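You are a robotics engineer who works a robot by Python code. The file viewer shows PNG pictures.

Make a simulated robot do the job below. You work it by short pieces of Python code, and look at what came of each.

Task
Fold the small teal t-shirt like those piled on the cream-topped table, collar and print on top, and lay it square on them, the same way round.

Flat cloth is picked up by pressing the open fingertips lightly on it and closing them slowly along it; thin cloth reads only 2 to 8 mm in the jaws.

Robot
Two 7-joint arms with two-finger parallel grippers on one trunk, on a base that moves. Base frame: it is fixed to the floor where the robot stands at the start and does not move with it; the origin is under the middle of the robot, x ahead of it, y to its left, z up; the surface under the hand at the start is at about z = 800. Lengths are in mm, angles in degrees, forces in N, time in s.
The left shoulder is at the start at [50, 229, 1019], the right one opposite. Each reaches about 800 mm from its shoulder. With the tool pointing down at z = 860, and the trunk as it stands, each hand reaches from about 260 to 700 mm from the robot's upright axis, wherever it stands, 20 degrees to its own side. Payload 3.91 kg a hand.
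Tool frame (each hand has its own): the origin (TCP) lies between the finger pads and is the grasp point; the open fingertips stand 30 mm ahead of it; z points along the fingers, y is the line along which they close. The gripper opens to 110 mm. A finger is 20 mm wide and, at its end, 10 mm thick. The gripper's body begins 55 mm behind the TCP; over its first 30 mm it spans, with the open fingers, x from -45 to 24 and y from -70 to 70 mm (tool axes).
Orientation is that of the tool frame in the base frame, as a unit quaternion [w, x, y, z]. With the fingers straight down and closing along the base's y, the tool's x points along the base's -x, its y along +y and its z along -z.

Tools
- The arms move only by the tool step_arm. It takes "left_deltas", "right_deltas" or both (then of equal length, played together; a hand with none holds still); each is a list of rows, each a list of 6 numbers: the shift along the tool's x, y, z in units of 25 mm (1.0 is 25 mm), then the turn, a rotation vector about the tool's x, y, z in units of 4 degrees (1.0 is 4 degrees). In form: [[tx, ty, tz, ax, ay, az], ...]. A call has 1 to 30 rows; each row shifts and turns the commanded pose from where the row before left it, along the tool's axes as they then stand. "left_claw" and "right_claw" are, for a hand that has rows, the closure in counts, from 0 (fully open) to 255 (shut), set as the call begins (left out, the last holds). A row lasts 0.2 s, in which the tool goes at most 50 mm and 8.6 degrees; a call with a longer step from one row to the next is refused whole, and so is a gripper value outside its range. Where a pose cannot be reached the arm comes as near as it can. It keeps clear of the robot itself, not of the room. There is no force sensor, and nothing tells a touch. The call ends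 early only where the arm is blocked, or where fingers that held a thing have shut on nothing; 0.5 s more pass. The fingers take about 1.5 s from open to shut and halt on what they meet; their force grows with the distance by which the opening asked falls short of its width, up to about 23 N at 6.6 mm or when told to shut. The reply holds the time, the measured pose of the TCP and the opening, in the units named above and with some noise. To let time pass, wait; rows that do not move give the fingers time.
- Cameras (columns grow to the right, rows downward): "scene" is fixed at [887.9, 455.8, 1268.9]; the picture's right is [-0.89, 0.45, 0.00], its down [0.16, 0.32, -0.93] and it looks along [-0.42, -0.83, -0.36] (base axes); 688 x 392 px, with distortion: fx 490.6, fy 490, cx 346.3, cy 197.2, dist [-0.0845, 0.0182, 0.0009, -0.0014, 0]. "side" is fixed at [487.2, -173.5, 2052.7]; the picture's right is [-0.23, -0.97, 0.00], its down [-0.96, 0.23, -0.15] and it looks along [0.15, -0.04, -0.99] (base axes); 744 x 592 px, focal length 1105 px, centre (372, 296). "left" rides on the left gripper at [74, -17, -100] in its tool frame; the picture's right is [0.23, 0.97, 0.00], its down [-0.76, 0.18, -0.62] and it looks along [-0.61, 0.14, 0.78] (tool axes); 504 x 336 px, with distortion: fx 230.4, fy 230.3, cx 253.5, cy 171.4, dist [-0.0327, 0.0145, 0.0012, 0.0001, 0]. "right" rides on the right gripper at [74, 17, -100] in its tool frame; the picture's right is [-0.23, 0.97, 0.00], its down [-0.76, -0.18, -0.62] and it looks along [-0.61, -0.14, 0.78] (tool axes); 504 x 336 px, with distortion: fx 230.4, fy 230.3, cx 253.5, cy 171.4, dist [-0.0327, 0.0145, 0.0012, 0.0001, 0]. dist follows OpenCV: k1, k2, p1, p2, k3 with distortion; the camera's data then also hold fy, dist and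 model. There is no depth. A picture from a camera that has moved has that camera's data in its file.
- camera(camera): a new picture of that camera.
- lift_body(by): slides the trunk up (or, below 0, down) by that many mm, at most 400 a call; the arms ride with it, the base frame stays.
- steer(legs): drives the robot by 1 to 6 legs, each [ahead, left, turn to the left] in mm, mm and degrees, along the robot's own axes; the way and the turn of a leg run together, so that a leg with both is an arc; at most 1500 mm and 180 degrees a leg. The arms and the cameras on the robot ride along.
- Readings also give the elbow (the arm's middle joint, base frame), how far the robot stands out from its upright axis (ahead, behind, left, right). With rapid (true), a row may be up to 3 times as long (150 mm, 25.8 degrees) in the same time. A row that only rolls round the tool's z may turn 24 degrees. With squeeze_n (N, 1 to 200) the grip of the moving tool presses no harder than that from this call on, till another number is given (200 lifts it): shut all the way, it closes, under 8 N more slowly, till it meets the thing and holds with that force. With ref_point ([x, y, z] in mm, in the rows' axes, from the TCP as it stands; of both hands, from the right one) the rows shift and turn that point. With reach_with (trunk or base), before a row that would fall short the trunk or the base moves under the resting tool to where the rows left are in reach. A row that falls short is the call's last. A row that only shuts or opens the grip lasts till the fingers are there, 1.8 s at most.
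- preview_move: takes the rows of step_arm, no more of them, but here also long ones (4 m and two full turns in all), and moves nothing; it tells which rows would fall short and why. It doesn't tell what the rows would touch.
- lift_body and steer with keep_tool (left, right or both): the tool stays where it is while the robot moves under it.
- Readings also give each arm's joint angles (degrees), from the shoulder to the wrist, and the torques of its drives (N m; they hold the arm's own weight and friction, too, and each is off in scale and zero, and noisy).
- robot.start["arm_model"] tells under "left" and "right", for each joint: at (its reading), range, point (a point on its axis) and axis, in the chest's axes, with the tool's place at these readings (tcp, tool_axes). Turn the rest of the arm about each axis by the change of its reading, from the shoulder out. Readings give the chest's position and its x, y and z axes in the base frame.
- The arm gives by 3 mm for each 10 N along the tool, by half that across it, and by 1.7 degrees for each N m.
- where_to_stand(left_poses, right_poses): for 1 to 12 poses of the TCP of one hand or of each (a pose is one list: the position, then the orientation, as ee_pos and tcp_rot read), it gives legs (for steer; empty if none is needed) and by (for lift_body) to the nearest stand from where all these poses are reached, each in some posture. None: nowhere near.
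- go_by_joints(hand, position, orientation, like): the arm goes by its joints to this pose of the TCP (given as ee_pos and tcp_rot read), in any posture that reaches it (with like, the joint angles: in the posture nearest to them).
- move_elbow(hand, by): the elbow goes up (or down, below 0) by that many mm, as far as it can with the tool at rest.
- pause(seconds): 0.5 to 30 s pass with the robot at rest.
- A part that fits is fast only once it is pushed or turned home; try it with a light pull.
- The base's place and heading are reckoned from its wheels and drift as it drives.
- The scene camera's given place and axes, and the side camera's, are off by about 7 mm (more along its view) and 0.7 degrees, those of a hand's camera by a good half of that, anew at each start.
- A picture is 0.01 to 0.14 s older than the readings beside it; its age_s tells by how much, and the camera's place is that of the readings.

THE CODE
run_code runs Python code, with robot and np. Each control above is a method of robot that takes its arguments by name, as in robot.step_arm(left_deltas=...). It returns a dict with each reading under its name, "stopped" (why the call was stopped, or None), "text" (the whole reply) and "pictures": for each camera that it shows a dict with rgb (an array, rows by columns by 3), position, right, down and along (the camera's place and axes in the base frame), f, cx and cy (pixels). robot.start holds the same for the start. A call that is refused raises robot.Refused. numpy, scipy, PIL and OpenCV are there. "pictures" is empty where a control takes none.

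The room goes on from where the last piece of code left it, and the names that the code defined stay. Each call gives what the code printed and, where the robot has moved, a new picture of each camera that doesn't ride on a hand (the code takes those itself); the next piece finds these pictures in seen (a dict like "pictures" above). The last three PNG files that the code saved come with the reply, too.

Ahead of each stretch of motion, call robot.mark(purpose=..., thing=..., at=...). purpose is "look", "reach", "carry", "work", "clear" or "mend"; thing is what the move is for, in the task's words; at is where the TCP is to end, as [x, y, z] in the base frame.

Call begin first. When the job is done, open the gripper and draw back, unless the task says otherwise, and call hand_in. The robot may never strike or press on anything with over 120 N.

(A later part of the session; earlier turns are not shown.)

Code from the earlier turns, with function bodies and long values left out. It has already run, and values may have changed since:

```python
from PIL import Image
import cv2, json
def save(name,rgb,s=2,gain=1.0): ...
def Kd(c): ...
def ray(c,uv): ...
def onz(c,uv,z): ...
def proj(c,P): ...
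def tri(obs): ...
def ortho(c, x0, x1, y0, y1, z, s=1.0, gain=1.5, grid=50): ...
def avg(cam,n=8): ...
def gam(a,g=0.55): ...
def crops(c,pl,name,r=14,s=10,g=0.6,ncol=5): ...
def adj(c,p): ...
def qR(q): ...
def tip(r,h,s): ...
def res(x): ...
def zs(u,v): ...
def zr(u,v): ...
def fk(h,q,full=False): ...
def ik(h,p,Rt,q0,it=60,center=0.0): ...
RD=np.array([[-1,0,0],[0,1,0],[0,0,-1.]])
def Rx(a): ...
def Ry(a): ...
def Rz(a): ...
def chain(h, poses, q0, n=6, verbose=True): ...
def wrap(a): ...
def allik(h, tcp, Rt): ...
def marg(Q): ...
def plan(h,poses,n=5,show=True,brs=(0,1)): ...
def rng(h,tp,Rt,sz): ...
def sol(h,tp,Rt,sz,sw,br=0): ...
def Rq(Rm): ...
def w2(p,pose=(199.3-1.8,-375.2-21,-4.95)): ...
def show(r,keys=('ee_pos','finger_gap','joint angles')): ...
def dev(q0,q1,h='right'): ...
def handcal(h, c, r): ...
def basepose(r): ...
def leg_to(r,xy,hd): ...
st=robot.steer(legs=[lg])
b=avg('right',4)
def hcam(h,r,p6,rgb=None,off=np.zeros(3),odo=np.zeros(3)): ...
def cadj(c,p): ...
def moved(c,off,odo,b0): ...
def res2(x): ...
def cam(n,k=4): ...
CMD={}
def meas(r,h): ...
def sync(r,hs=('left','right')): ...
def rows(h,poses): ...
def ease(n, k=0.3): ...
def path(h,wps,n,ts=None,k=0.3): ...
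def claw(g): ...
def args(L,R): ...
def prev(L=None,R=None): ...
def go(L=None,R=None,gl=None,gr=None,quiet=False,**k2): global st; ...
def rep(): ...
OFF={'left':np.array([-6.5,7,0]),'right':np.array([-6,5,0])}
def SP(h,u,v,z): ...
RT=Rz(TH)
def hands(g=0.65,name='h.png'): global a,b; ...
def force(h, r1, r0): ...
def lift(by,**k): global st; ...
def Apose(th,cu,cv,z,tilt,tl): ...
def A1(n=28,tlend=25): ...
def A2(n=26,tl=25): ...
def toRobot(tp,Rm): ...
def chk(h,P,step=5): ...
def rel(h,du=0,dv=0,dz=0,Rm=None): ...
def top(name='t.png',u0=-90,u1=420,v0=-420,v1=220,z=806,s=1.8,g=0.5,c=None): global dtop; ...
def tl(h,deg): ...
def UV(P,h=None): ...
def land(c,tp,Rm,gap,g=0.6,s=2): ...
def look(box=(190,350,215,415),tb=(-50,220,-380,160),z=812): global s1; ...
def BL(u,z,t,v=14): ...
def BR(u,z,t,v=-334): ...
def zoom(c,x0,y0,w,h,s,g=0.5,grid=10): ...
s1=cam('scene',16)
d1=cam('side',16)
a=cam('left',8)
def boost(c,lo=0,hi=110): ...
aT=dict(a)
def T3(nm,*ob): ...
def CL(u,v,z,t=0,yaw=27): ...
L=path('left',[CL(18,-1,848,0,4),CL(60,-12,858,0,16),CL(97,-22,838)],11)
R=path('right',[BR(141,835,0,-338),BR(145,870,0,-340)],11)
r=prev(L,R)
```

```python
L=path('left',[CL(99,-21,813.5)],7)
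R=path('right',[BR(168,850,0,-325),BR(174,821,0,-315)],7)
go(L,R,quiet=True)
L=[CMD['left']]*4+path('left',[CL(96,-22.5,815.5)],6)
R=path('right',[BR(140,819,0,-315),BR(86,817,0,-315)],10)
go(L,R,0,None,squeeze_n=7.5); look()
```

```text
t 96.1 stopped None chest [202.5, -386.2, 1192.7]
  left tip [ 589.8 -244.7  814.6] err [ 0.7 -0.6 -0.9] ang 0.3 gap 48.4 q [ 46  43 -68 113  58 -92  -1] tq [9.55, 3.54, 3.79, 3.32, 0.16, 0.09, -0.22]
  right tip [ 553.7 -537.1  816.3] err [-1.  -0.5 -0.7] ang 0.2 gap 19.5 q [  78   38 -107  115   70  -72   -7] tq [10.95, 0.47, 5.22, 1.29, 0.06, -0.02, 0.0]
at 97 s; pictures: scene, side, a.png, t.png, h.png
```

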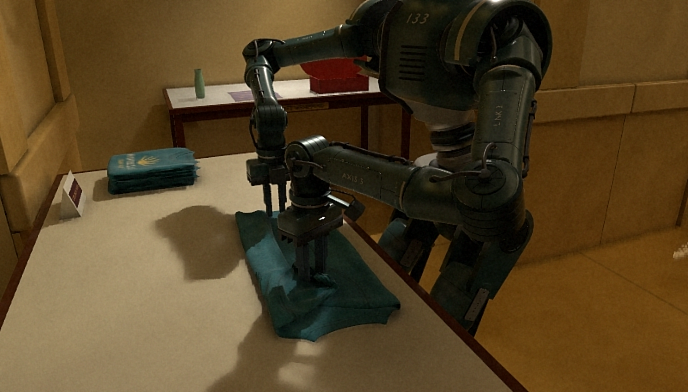

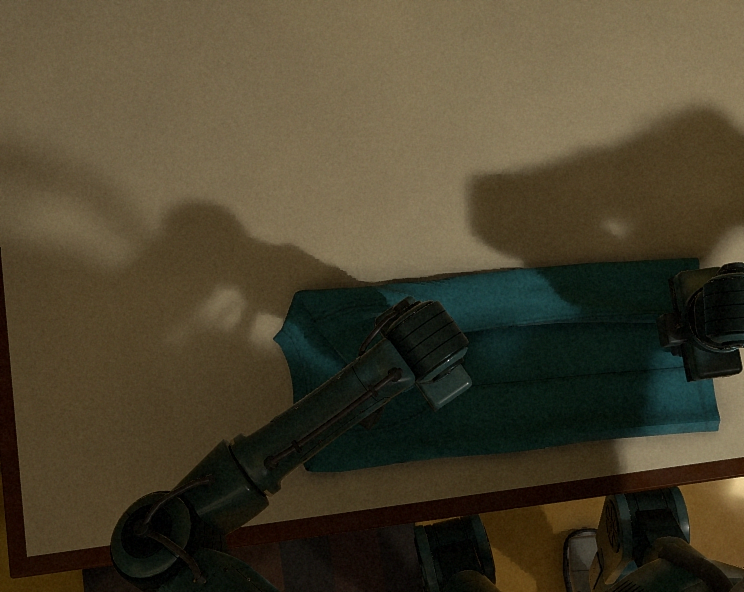

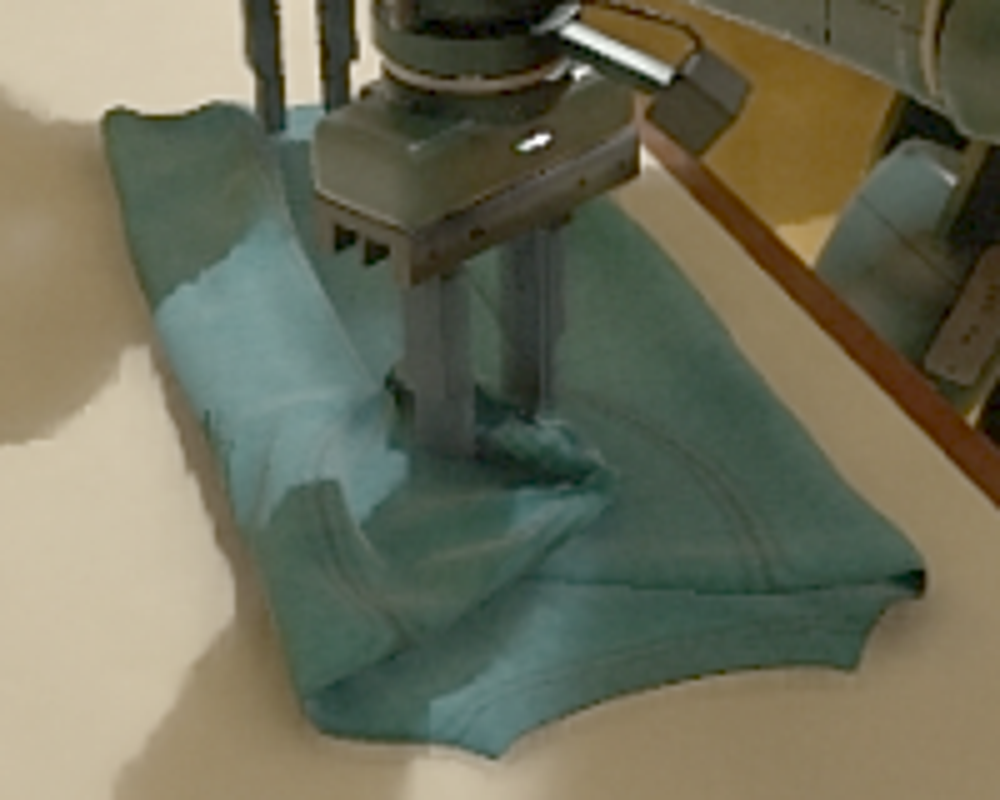

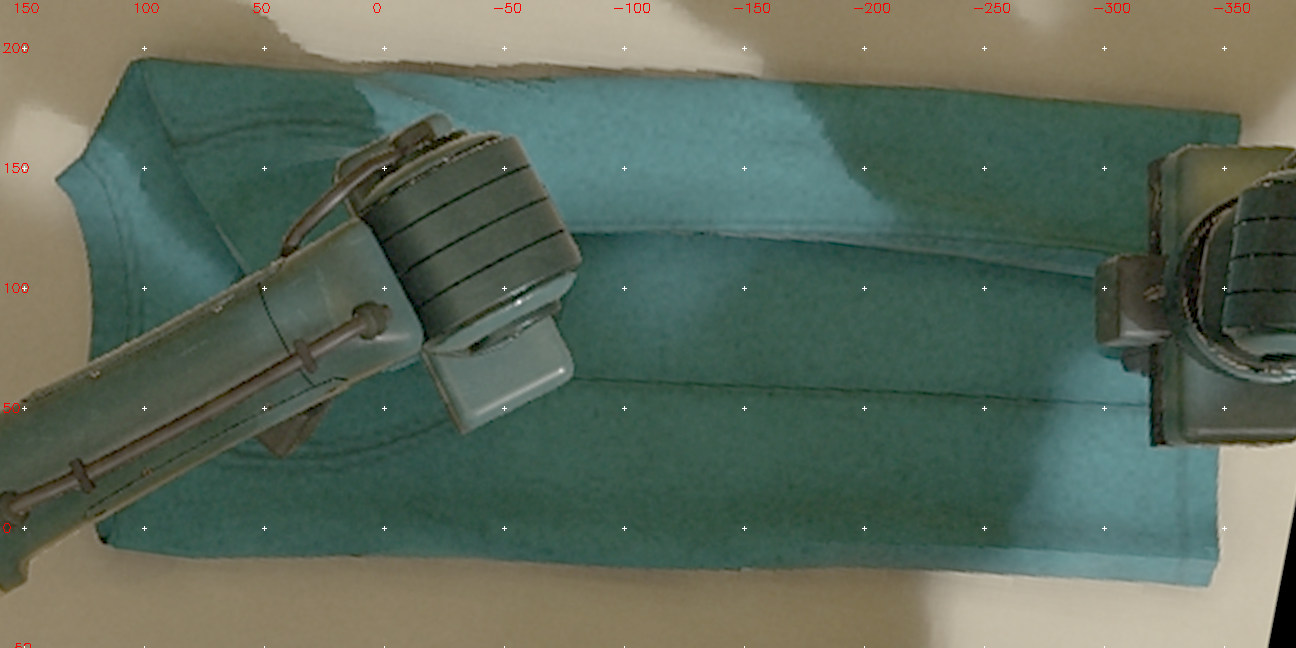

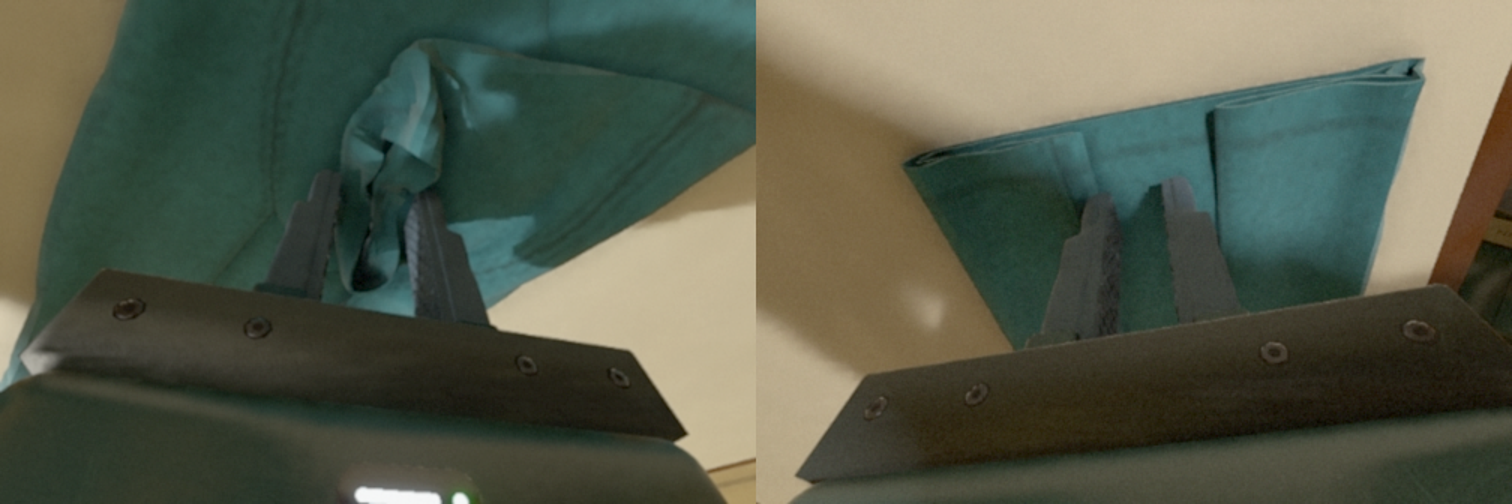

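```python
a=cam('left',2); save('h.png',gam(a['rgb'],0.6),2)
r=robot.camera(camera='scene'); print(r['text']); save('a.png',gam(r['pictures']['scene']['rgb'][190:350,215:415],0.5),5)
```

```text
taken
at 97 s; pictures: h.png, a.png
```

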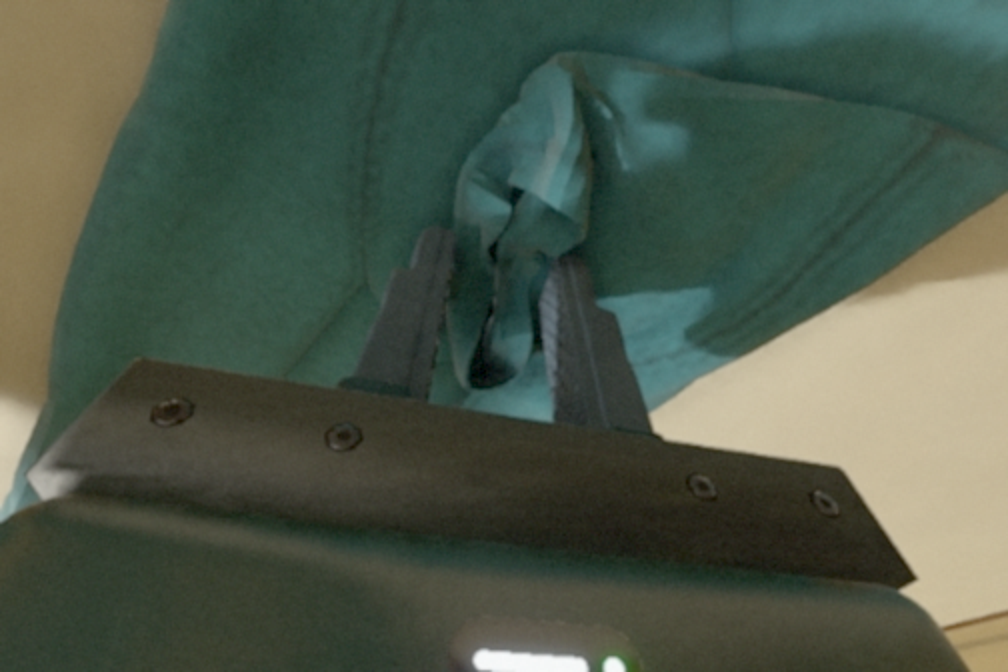

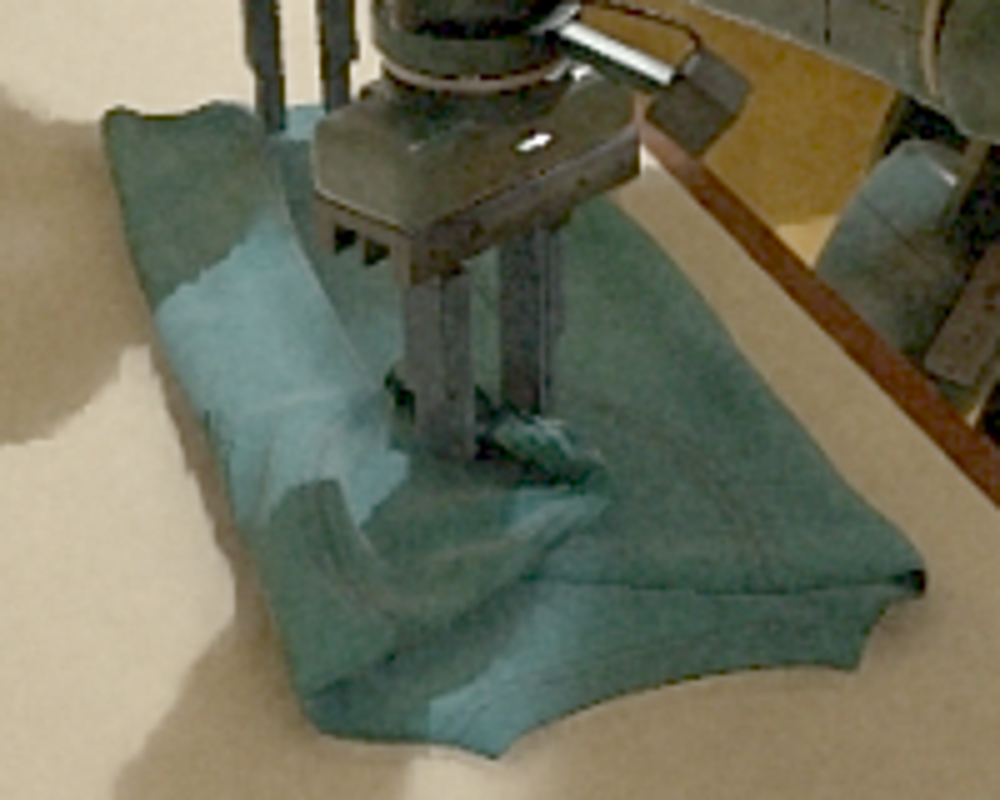

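```python
L=path('left',[CL(66,-34,815),CL(36,-44,814.5)],9)
r=prev(L)
if 'every row is in reach' in r['text']:
    go(L,None,34,None,squeeze_n=200); look()
```

```text
left_deltas 9 max step mm 10 deg 0.0
every row is in reach
t 99.6 stopped None chest [202.6, -386.1, 1192.7]
  left tip [ 528.1 -261.   813.3] err [ 0.7 -0.6 -1.2] ang 0.3 gap 33.5 q [ 42  44 -71 124  54 -95   8] tq [8.05, 3.13, 3.16, 3.06, 0.1, 0.15, -0.24]
  right tip [ 553.8 -537.   816.3] err [-0.9 -0.4 -0.7] ang 0.2 gap 19.5 q [  78   38 -107  115   70  -72   -7] tq [11.07, 0.79, 5.44, 1.71, -0.04, 0.0, 0.08]
at 100 s; pictures: scene, side, a.png, t.png, h.png
```

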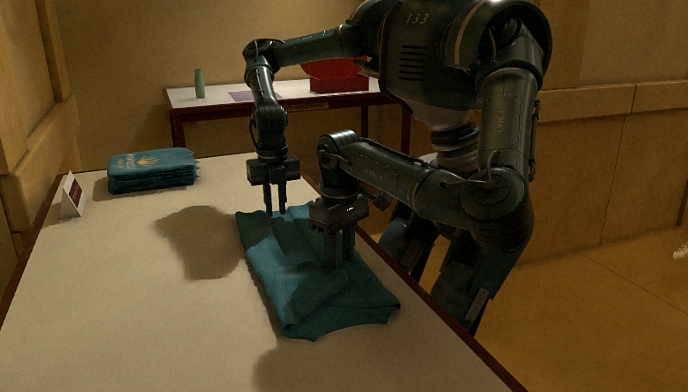

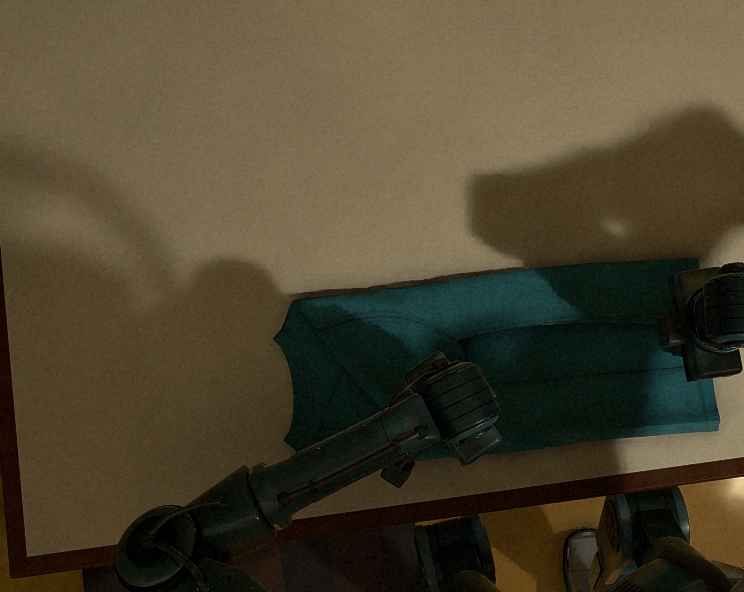

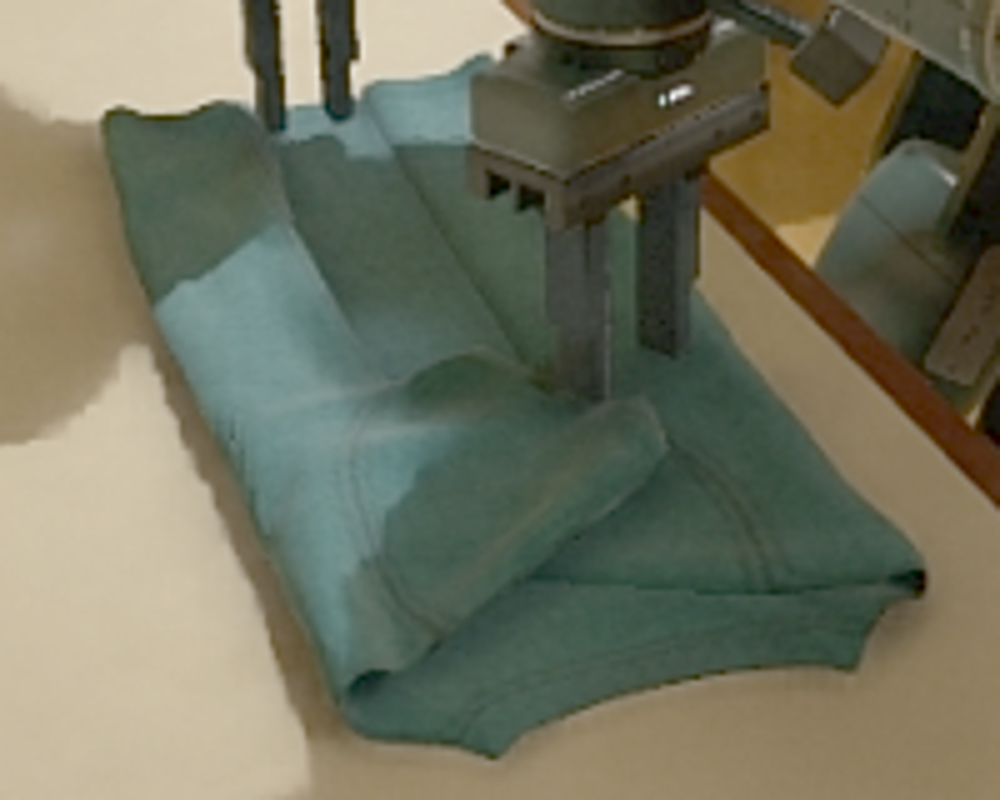

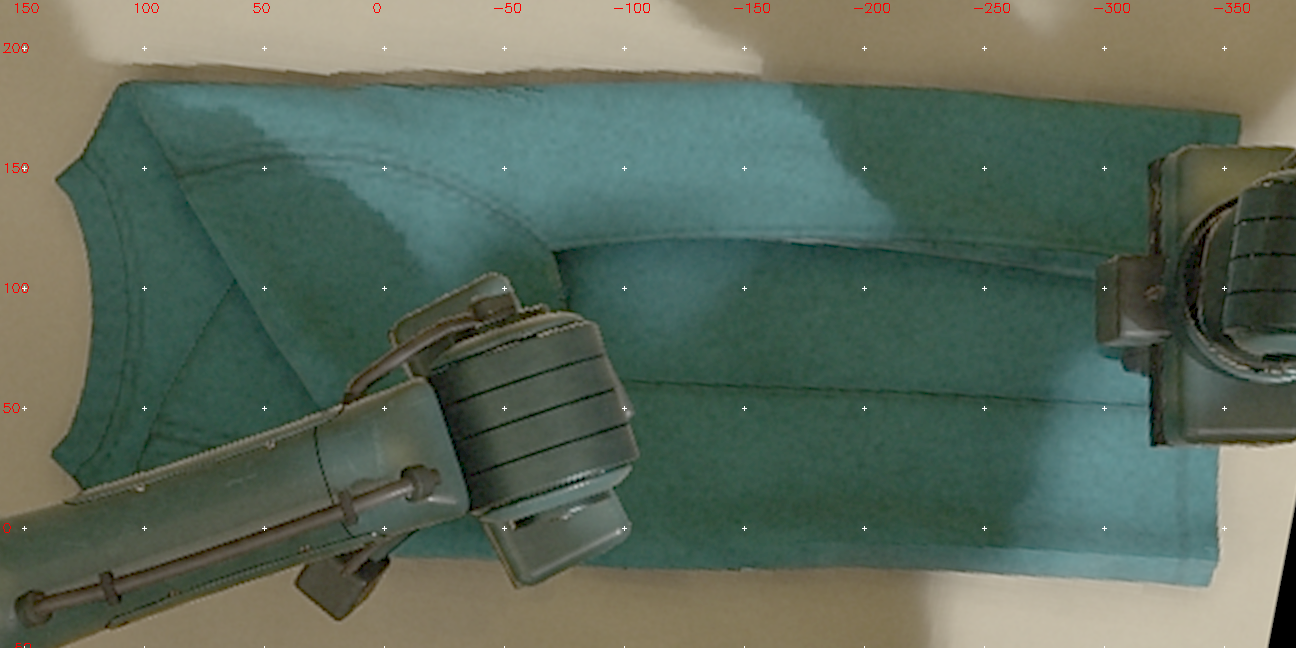

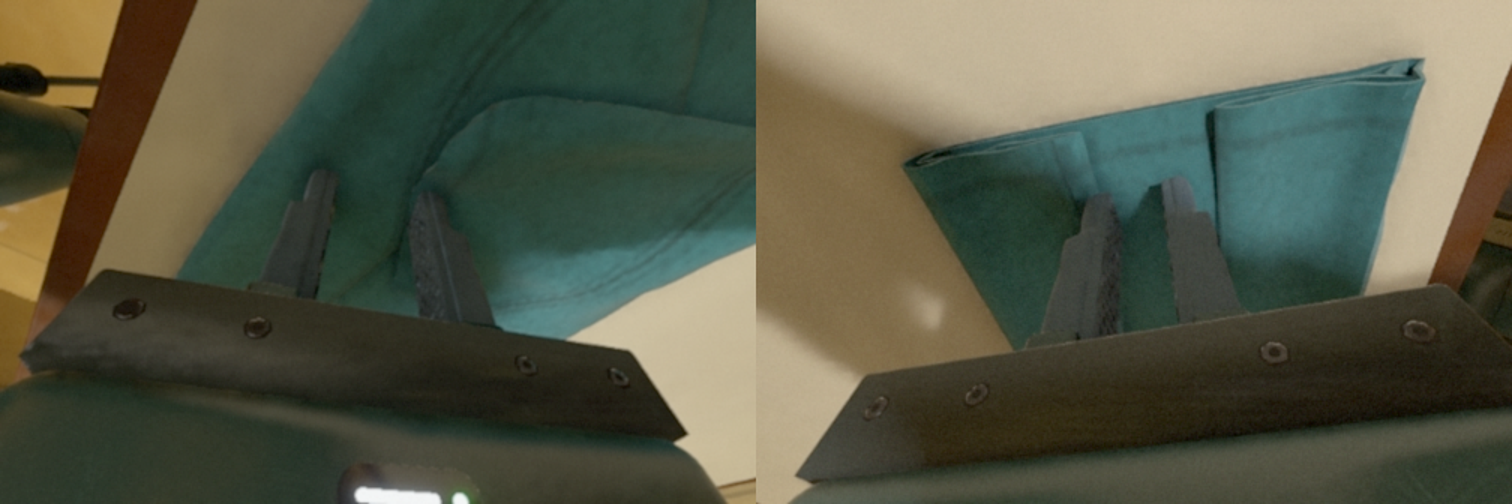

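```python
def HL(u,v,z,t=0,yaw=0): return (SP('left',u,v,z),RT@Rz(yaw)@Rx(-t)@RD)          # t>0: fingers point to the right
def HR(u,v,z,t=0,yaw=0): return (SP('right',u,v,z),RT@Rz(yaw)@Rx(-t)@Rz(180)@RD)
print(HL(0,0,0,30)[1][:,2])
L=path('left',[CL(34,-48,842,0,32),HL(15,-190,868,0,-25),HL(3,-305,850,0,1),HL(3,-319,828,0,3.5)],18,[0,0.14,0.52,0.88,1])
R=path('right',[BR(92,-316,842,0,-316) if False else (SP('right',92,-316,842),RT@Rz(98)@RD),(SP('right',135,-328,860),RT@Rz(150)@RD),HR(145,-329,848,0,1),HR(145,-329,830,0,3.5)],18,[0,0.14,0.52,0.88,1])
r=prev(L,R); chk('left',L); chk('right',R)
```

```text
[-0.  -0.5 -0.9]
left_deltas 18 max step mm 37 deg 6.6
right_deltas 18 max step mm 12 deg 10.4
every row is in reach
left branch 0 cost 0.8 min margin 16
    0       [ 44  44 -72 125  54 -95  10] sw 68.0 (40.0, 132.0) d 319 elb [ 218  430 1025]
    5       [ 56  39 -80 127  62 -96  37] sw 72.0 (52.0, 136.0) d 307 elb [ 264  407 1055]
    10      [ 76   6 -99 111  73 -86  89] sw 84.0 (48.0, 152.0) d 379 elb [ 350  244 1113]
    15      [ 56  -7 -87  95  56 -99 100] sw 60.0 (36.0, 124.0) d 443 elb [ 303  172 1022]
    17      [ 55  -7 -88  93  56 -98 100] sw 60.0 (32.0, 124.0) d 447 elb [ 301  170 1020]
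right branch 0 cost 0.4 min margin 28
    0       [ 61  40 -87 115  63 -85 -14] sw 80.0 (40.0, 136.0) d 361 elb [ 270 -413 1074]
    5       [ 69  41 -89 114  70 -85 -40] sw 84.0 (48.0, 136.0) d 365 elb [ 282 -416 1105]
    10      [ 79  40 -98 108  77 -79 -90] sw 92.0 (48.0, 136.0) d 392 elb [ 296 -412 1141]
    15      [  72   39  -93  105   73  -80 -114] sw 88.0 (40.0, 136.0) d 403 elb [ 291 -409 1115]
    17      [  72   39  -93  104   72  -79 -115] sw 88.0 (40.0, 136.0) d 405 elb [ 290 -408 1111]
at 100 s; pictures: scene, side
```

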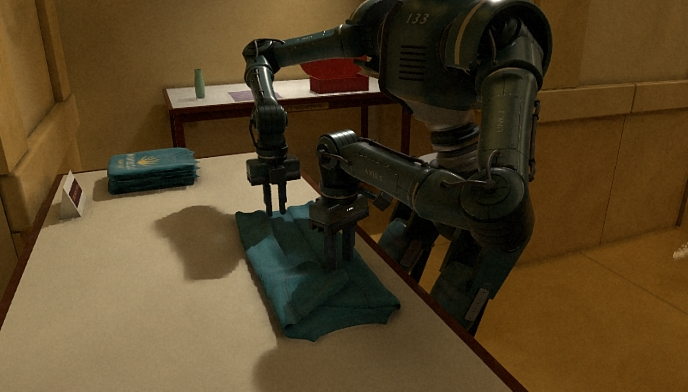

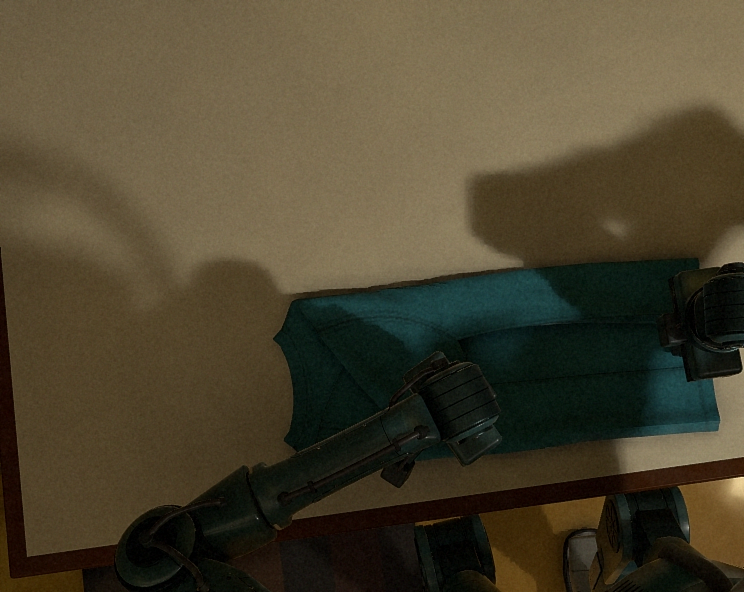

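```python
robot.mark(purpose='reach',thing='small teal t-shirt, both hem corners of the strip',at=[float(v) for v in SP('left',3,-319,836)])
L=path('left',[CL(34,-48,842,0,32),HL(15,-190,868,0,-25),HL(3,-305,850,0,1),HL(3,-319,828,0,3.5)],19,[0,0.14,0.52,0.88,1],0.22)
R=path('right',[(SP('right',92,-316,842),RT@Rz(100)@RD),(SP('right',130,-328,860),RT@Rz(143)@RD),HR(145,-329,848,0,-1),HR(145,-329,830,0,3.5)],19,[0,0.14,0.52,0.88,1],0.22)
r=prev(L,R)
if 'every row is in reach' in r['text']:
    go(L,R,40,40); look(); hov=st
    Image.fromarray(np.hstack([land(a,*HL(3,-319,808,0,3.5),40)[50:500,200:850],land(b,*HR(145,-329,808,0,3.5),40)[50:500,200:850]])).save('h.png')
```

```text
left_deltas 19 max step mm 32 deg 5.7
right_deltas 19 max step mm 9 deg 7.4
every row is in reach
t 104.0 stopped None chest [202.3, -386.3, 1191.4]
  left tip [ 471.8 -531.8  828.3] err [ 0.7 -0.2  0.3] ang 0.3 gap 40.6 q [ 55  -7 -88  94  56 -98 100] tq [9.4, -2.95, 4.04, 3.47, 0.17, 0.15, -0.28]
  right tip [ 610.9 -556.5  829.1] err [-1.3 -0.8 -0.9] ang 0.3 gap 40.3 q [  86   37 -111  105   80  -68 -111] tq [12.28, 0.61, 5.68, 0.96, -0.05, -0.02, 0.09]
at 104 s; pictures: scene, side, a.png, t.png, h.png
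```

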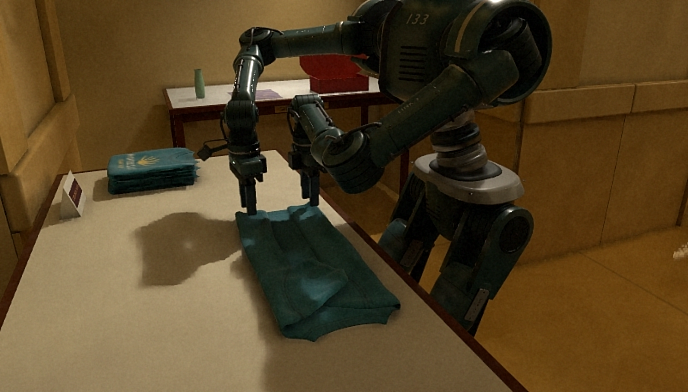

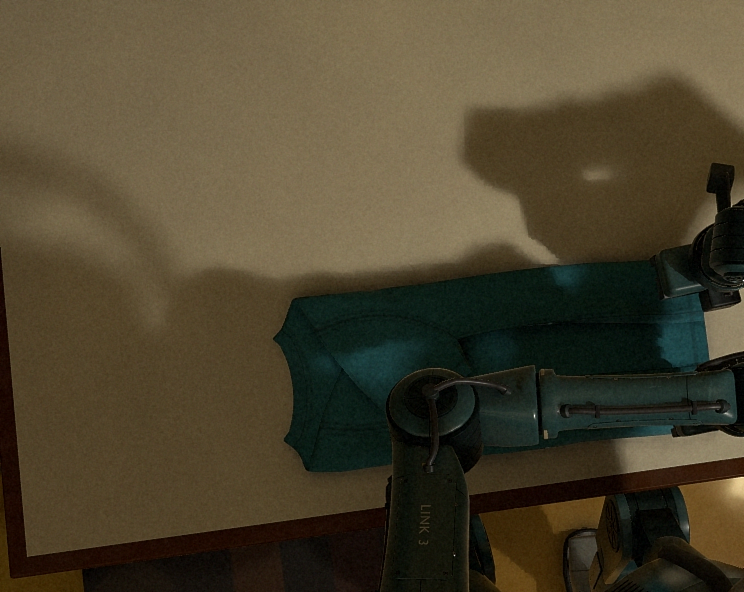

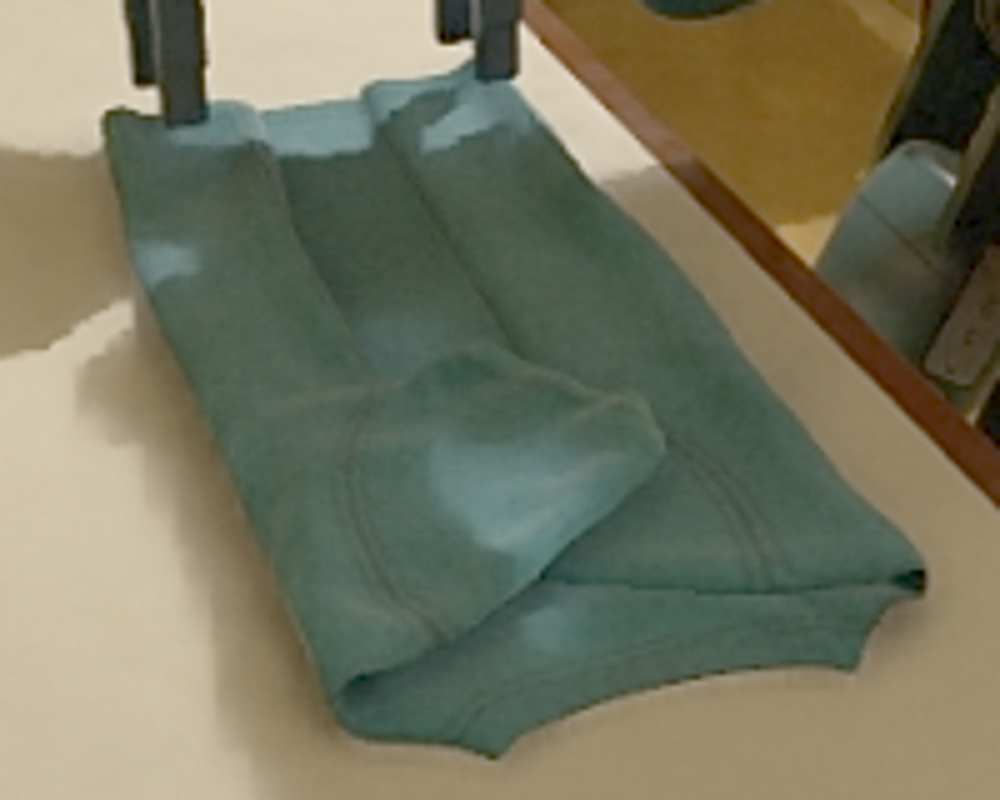

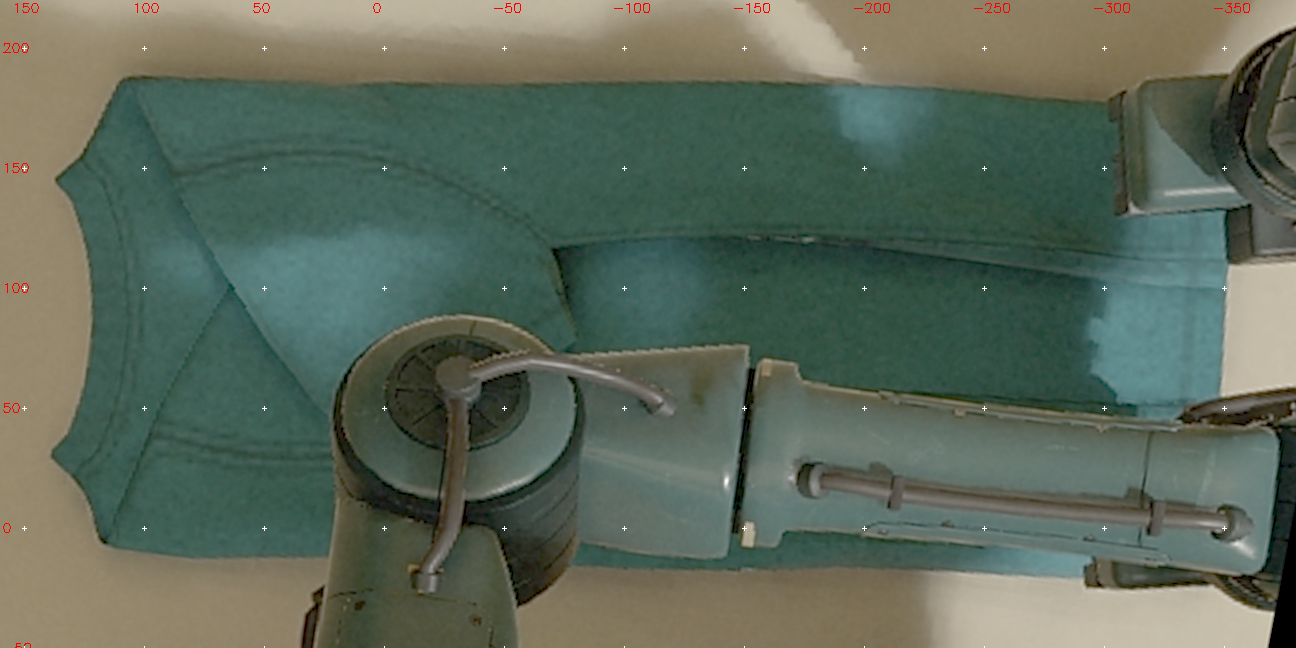

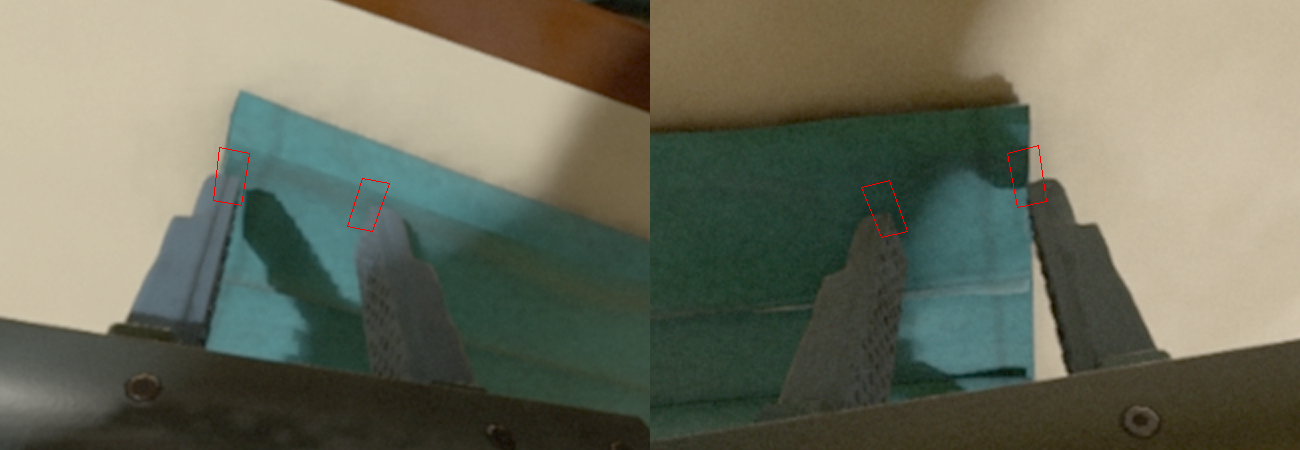

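```python
robot.mark(purpose='work',thing='small teal t-shirt: pinch both hem corners',at=[float(v) for v in SP('left',3,-317,833)])
L=path('left',[HL(3,-317,801,0,3.5)],5); R=path('right',[HR(145,-327,803.5,0,3.5)],5)
go(L,R)
for h in ('left','right'): print(h,force(h,st,hov))
ez=[meas(st,h)[0][2]-CMD[h][0][2] for h in ('left','right')]
if min(ez)>2 and max(ez)<7:
    go([CMD['left']]*8,[CMD['right']]*8,0,0,squeeze_n=7.5)
look()
```

```text
t 105.5 stopped None chest [201.4, -386.1, 1191.6]
  left tip [ 471.2 -530.8  803.4] err [-0.1 -1.2  2.4] ang 0.4 gap 39.5 q [ 53  -6 -90  92  53 -95  98] tq [7.74, -2.99, 2.16, 2.61, 0.39, 0.08, -0.25]
  right tip [ 611.5 -555.   808. ] err [-0.9 -1.4  4.5] ang 0.5 gap 40.3 q [  83   36 -112  103   77  -66 -111] tq [8.88, -0.19, 3.49, 0.93, 0.03, 0.67, 0.05]
left (array([1.4, 1.2, 5.9]), 5.1)
right (array([-0.3, -2.4,  9.8]), 8.5)
t 110.7 stopped None chest [201.5, -385.8, 1191.4]
  left tip [ 471.6 -530.3  803.5] err [ 0.4 -0.7  2.5] ang 0.4 gap 9.9 q [ 53  -6 -89  92  53 -95  98] tq [7.77, -2.03, 2.02, 2.16, 0.23, 0.03, -0.25]
  right tip [ 612.4 -553.4  807.9] err [-0.   0.2  4.4] ang 0.4 gap 5.7 q [  83   35 -111  102   78  -66 -112] tq [8.39, 0.57, 2.67, 0.2, -0.16, -0.15, 0.05]
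at 111 s; pictures: scene, side, a.png, t.png, h.png
```

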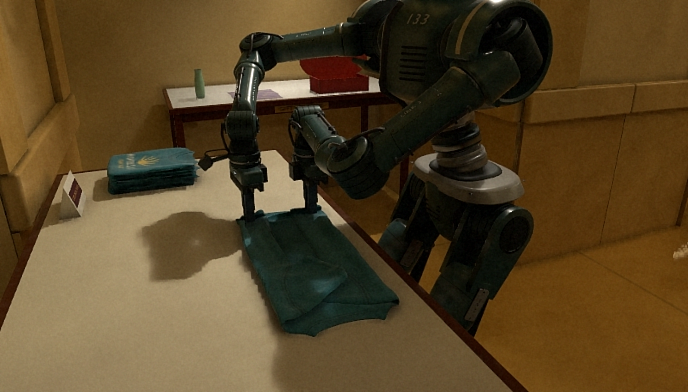

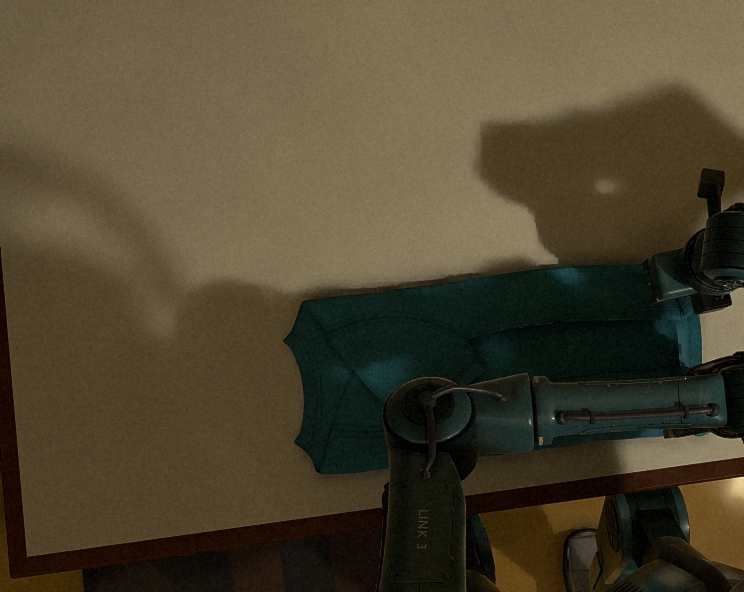

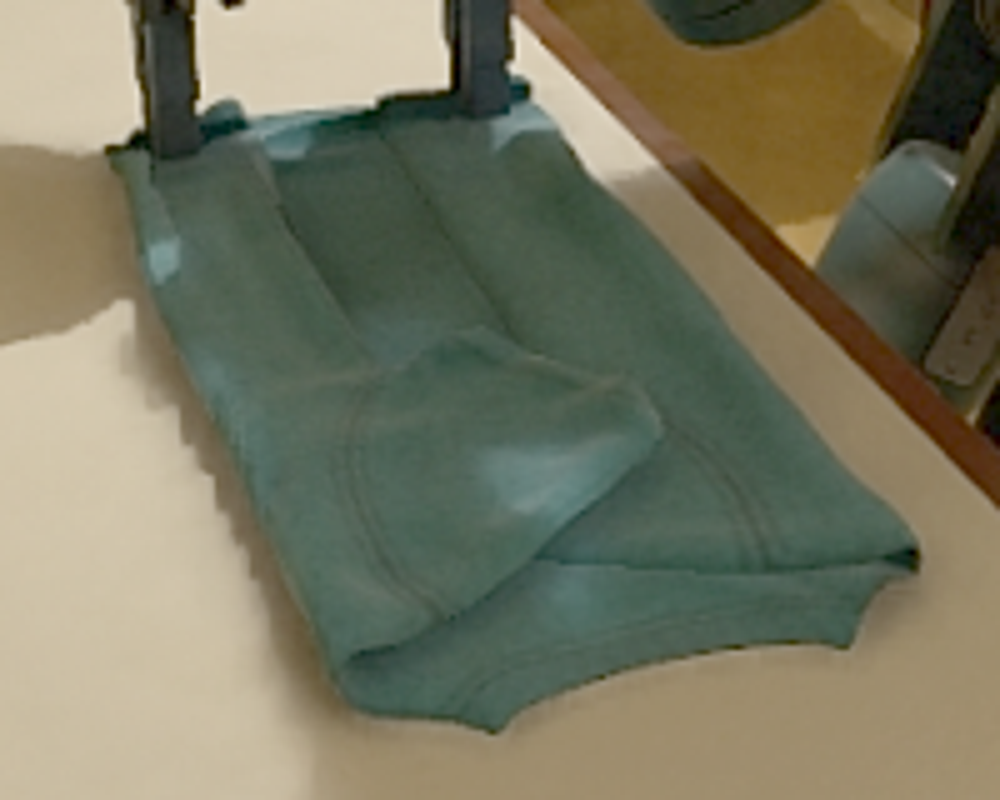

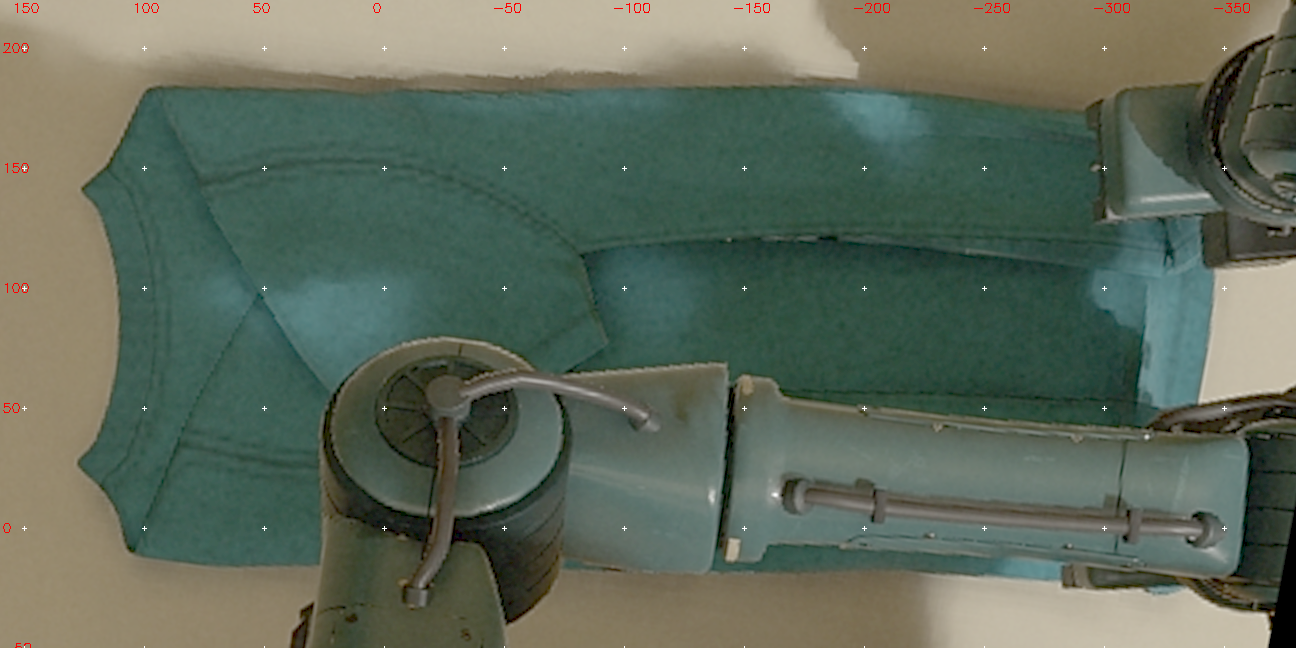

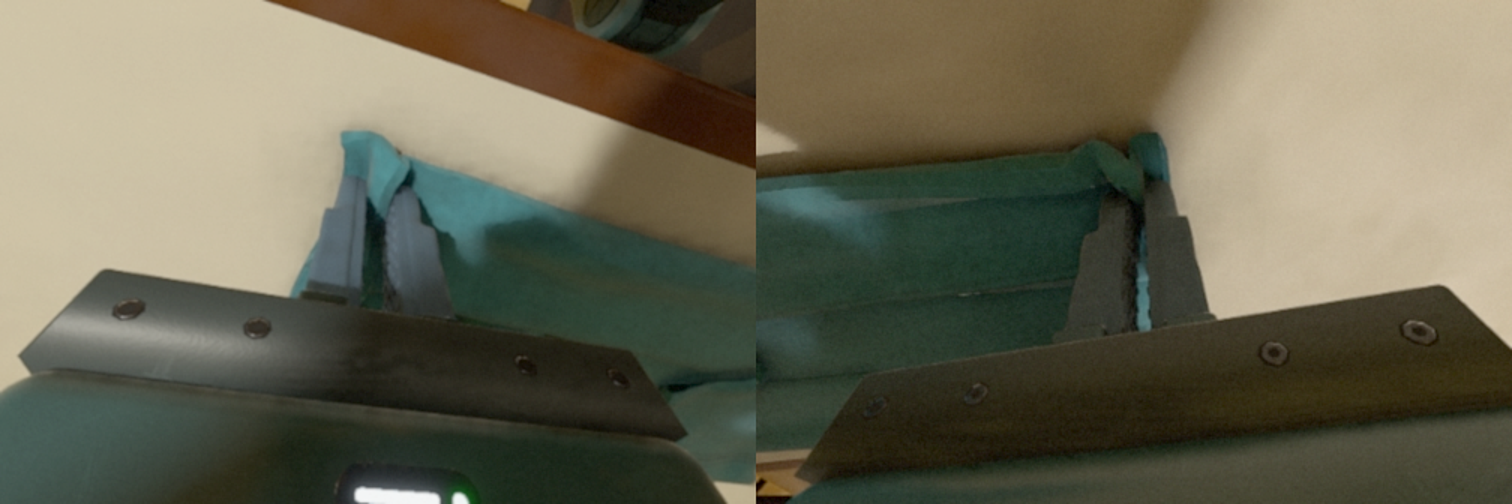

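```python
robot.mark(purpose='work',thing='small teal t-shirt: fold the hem up to the shoulders',at=[float(v) for v in SP('left',12,80,850)])
ts=[0,0.45,1]
L=[CMD['left']]*2+path('left',[HL(5,-304,858,0,3),HL(8,-250,908,5,2)],10,ts)
R=[CMD['right']]*2+path('right',[HR(147,-312,862,0,3),HR(150,-256,912,5,2)],10,ts)
r=prev(L,R)
if 'every row is in reach' in r['text']:
    go(L,R,0,0,squeeze_n=200); look(box=(150,350,195,415))
```

```text
left_deltas 12 max step mm 19 deg 1.3
right_deltas 12 max step mm 19 deg 1.3
every row is in reach
t 113.7 stopped None chest [202.3, -386.4, 1192.7]
  left tip [ 481.9 -463.8  908.4] err [-0.1 -0.6  0.4] ang 0.2 gap 8.1 q [ 66   8 -83 115  68 -98 104] tq [10.63, -1.18, 4.16, 2.02, 0.11, 0.19, -0.23]
  right tip [ 622.4 -484.9  911.8] err [-1.  -1.6 -0.2] ang 0.2 gap 4.2 q [  93   23 -105  101   89  -81 -103] tq [13.57, -0.17, 5.89, -0.33, -0.13, -0.09, 0.06]
at 114 s; pictures: scene, side, a.png, t.png, h.png
```

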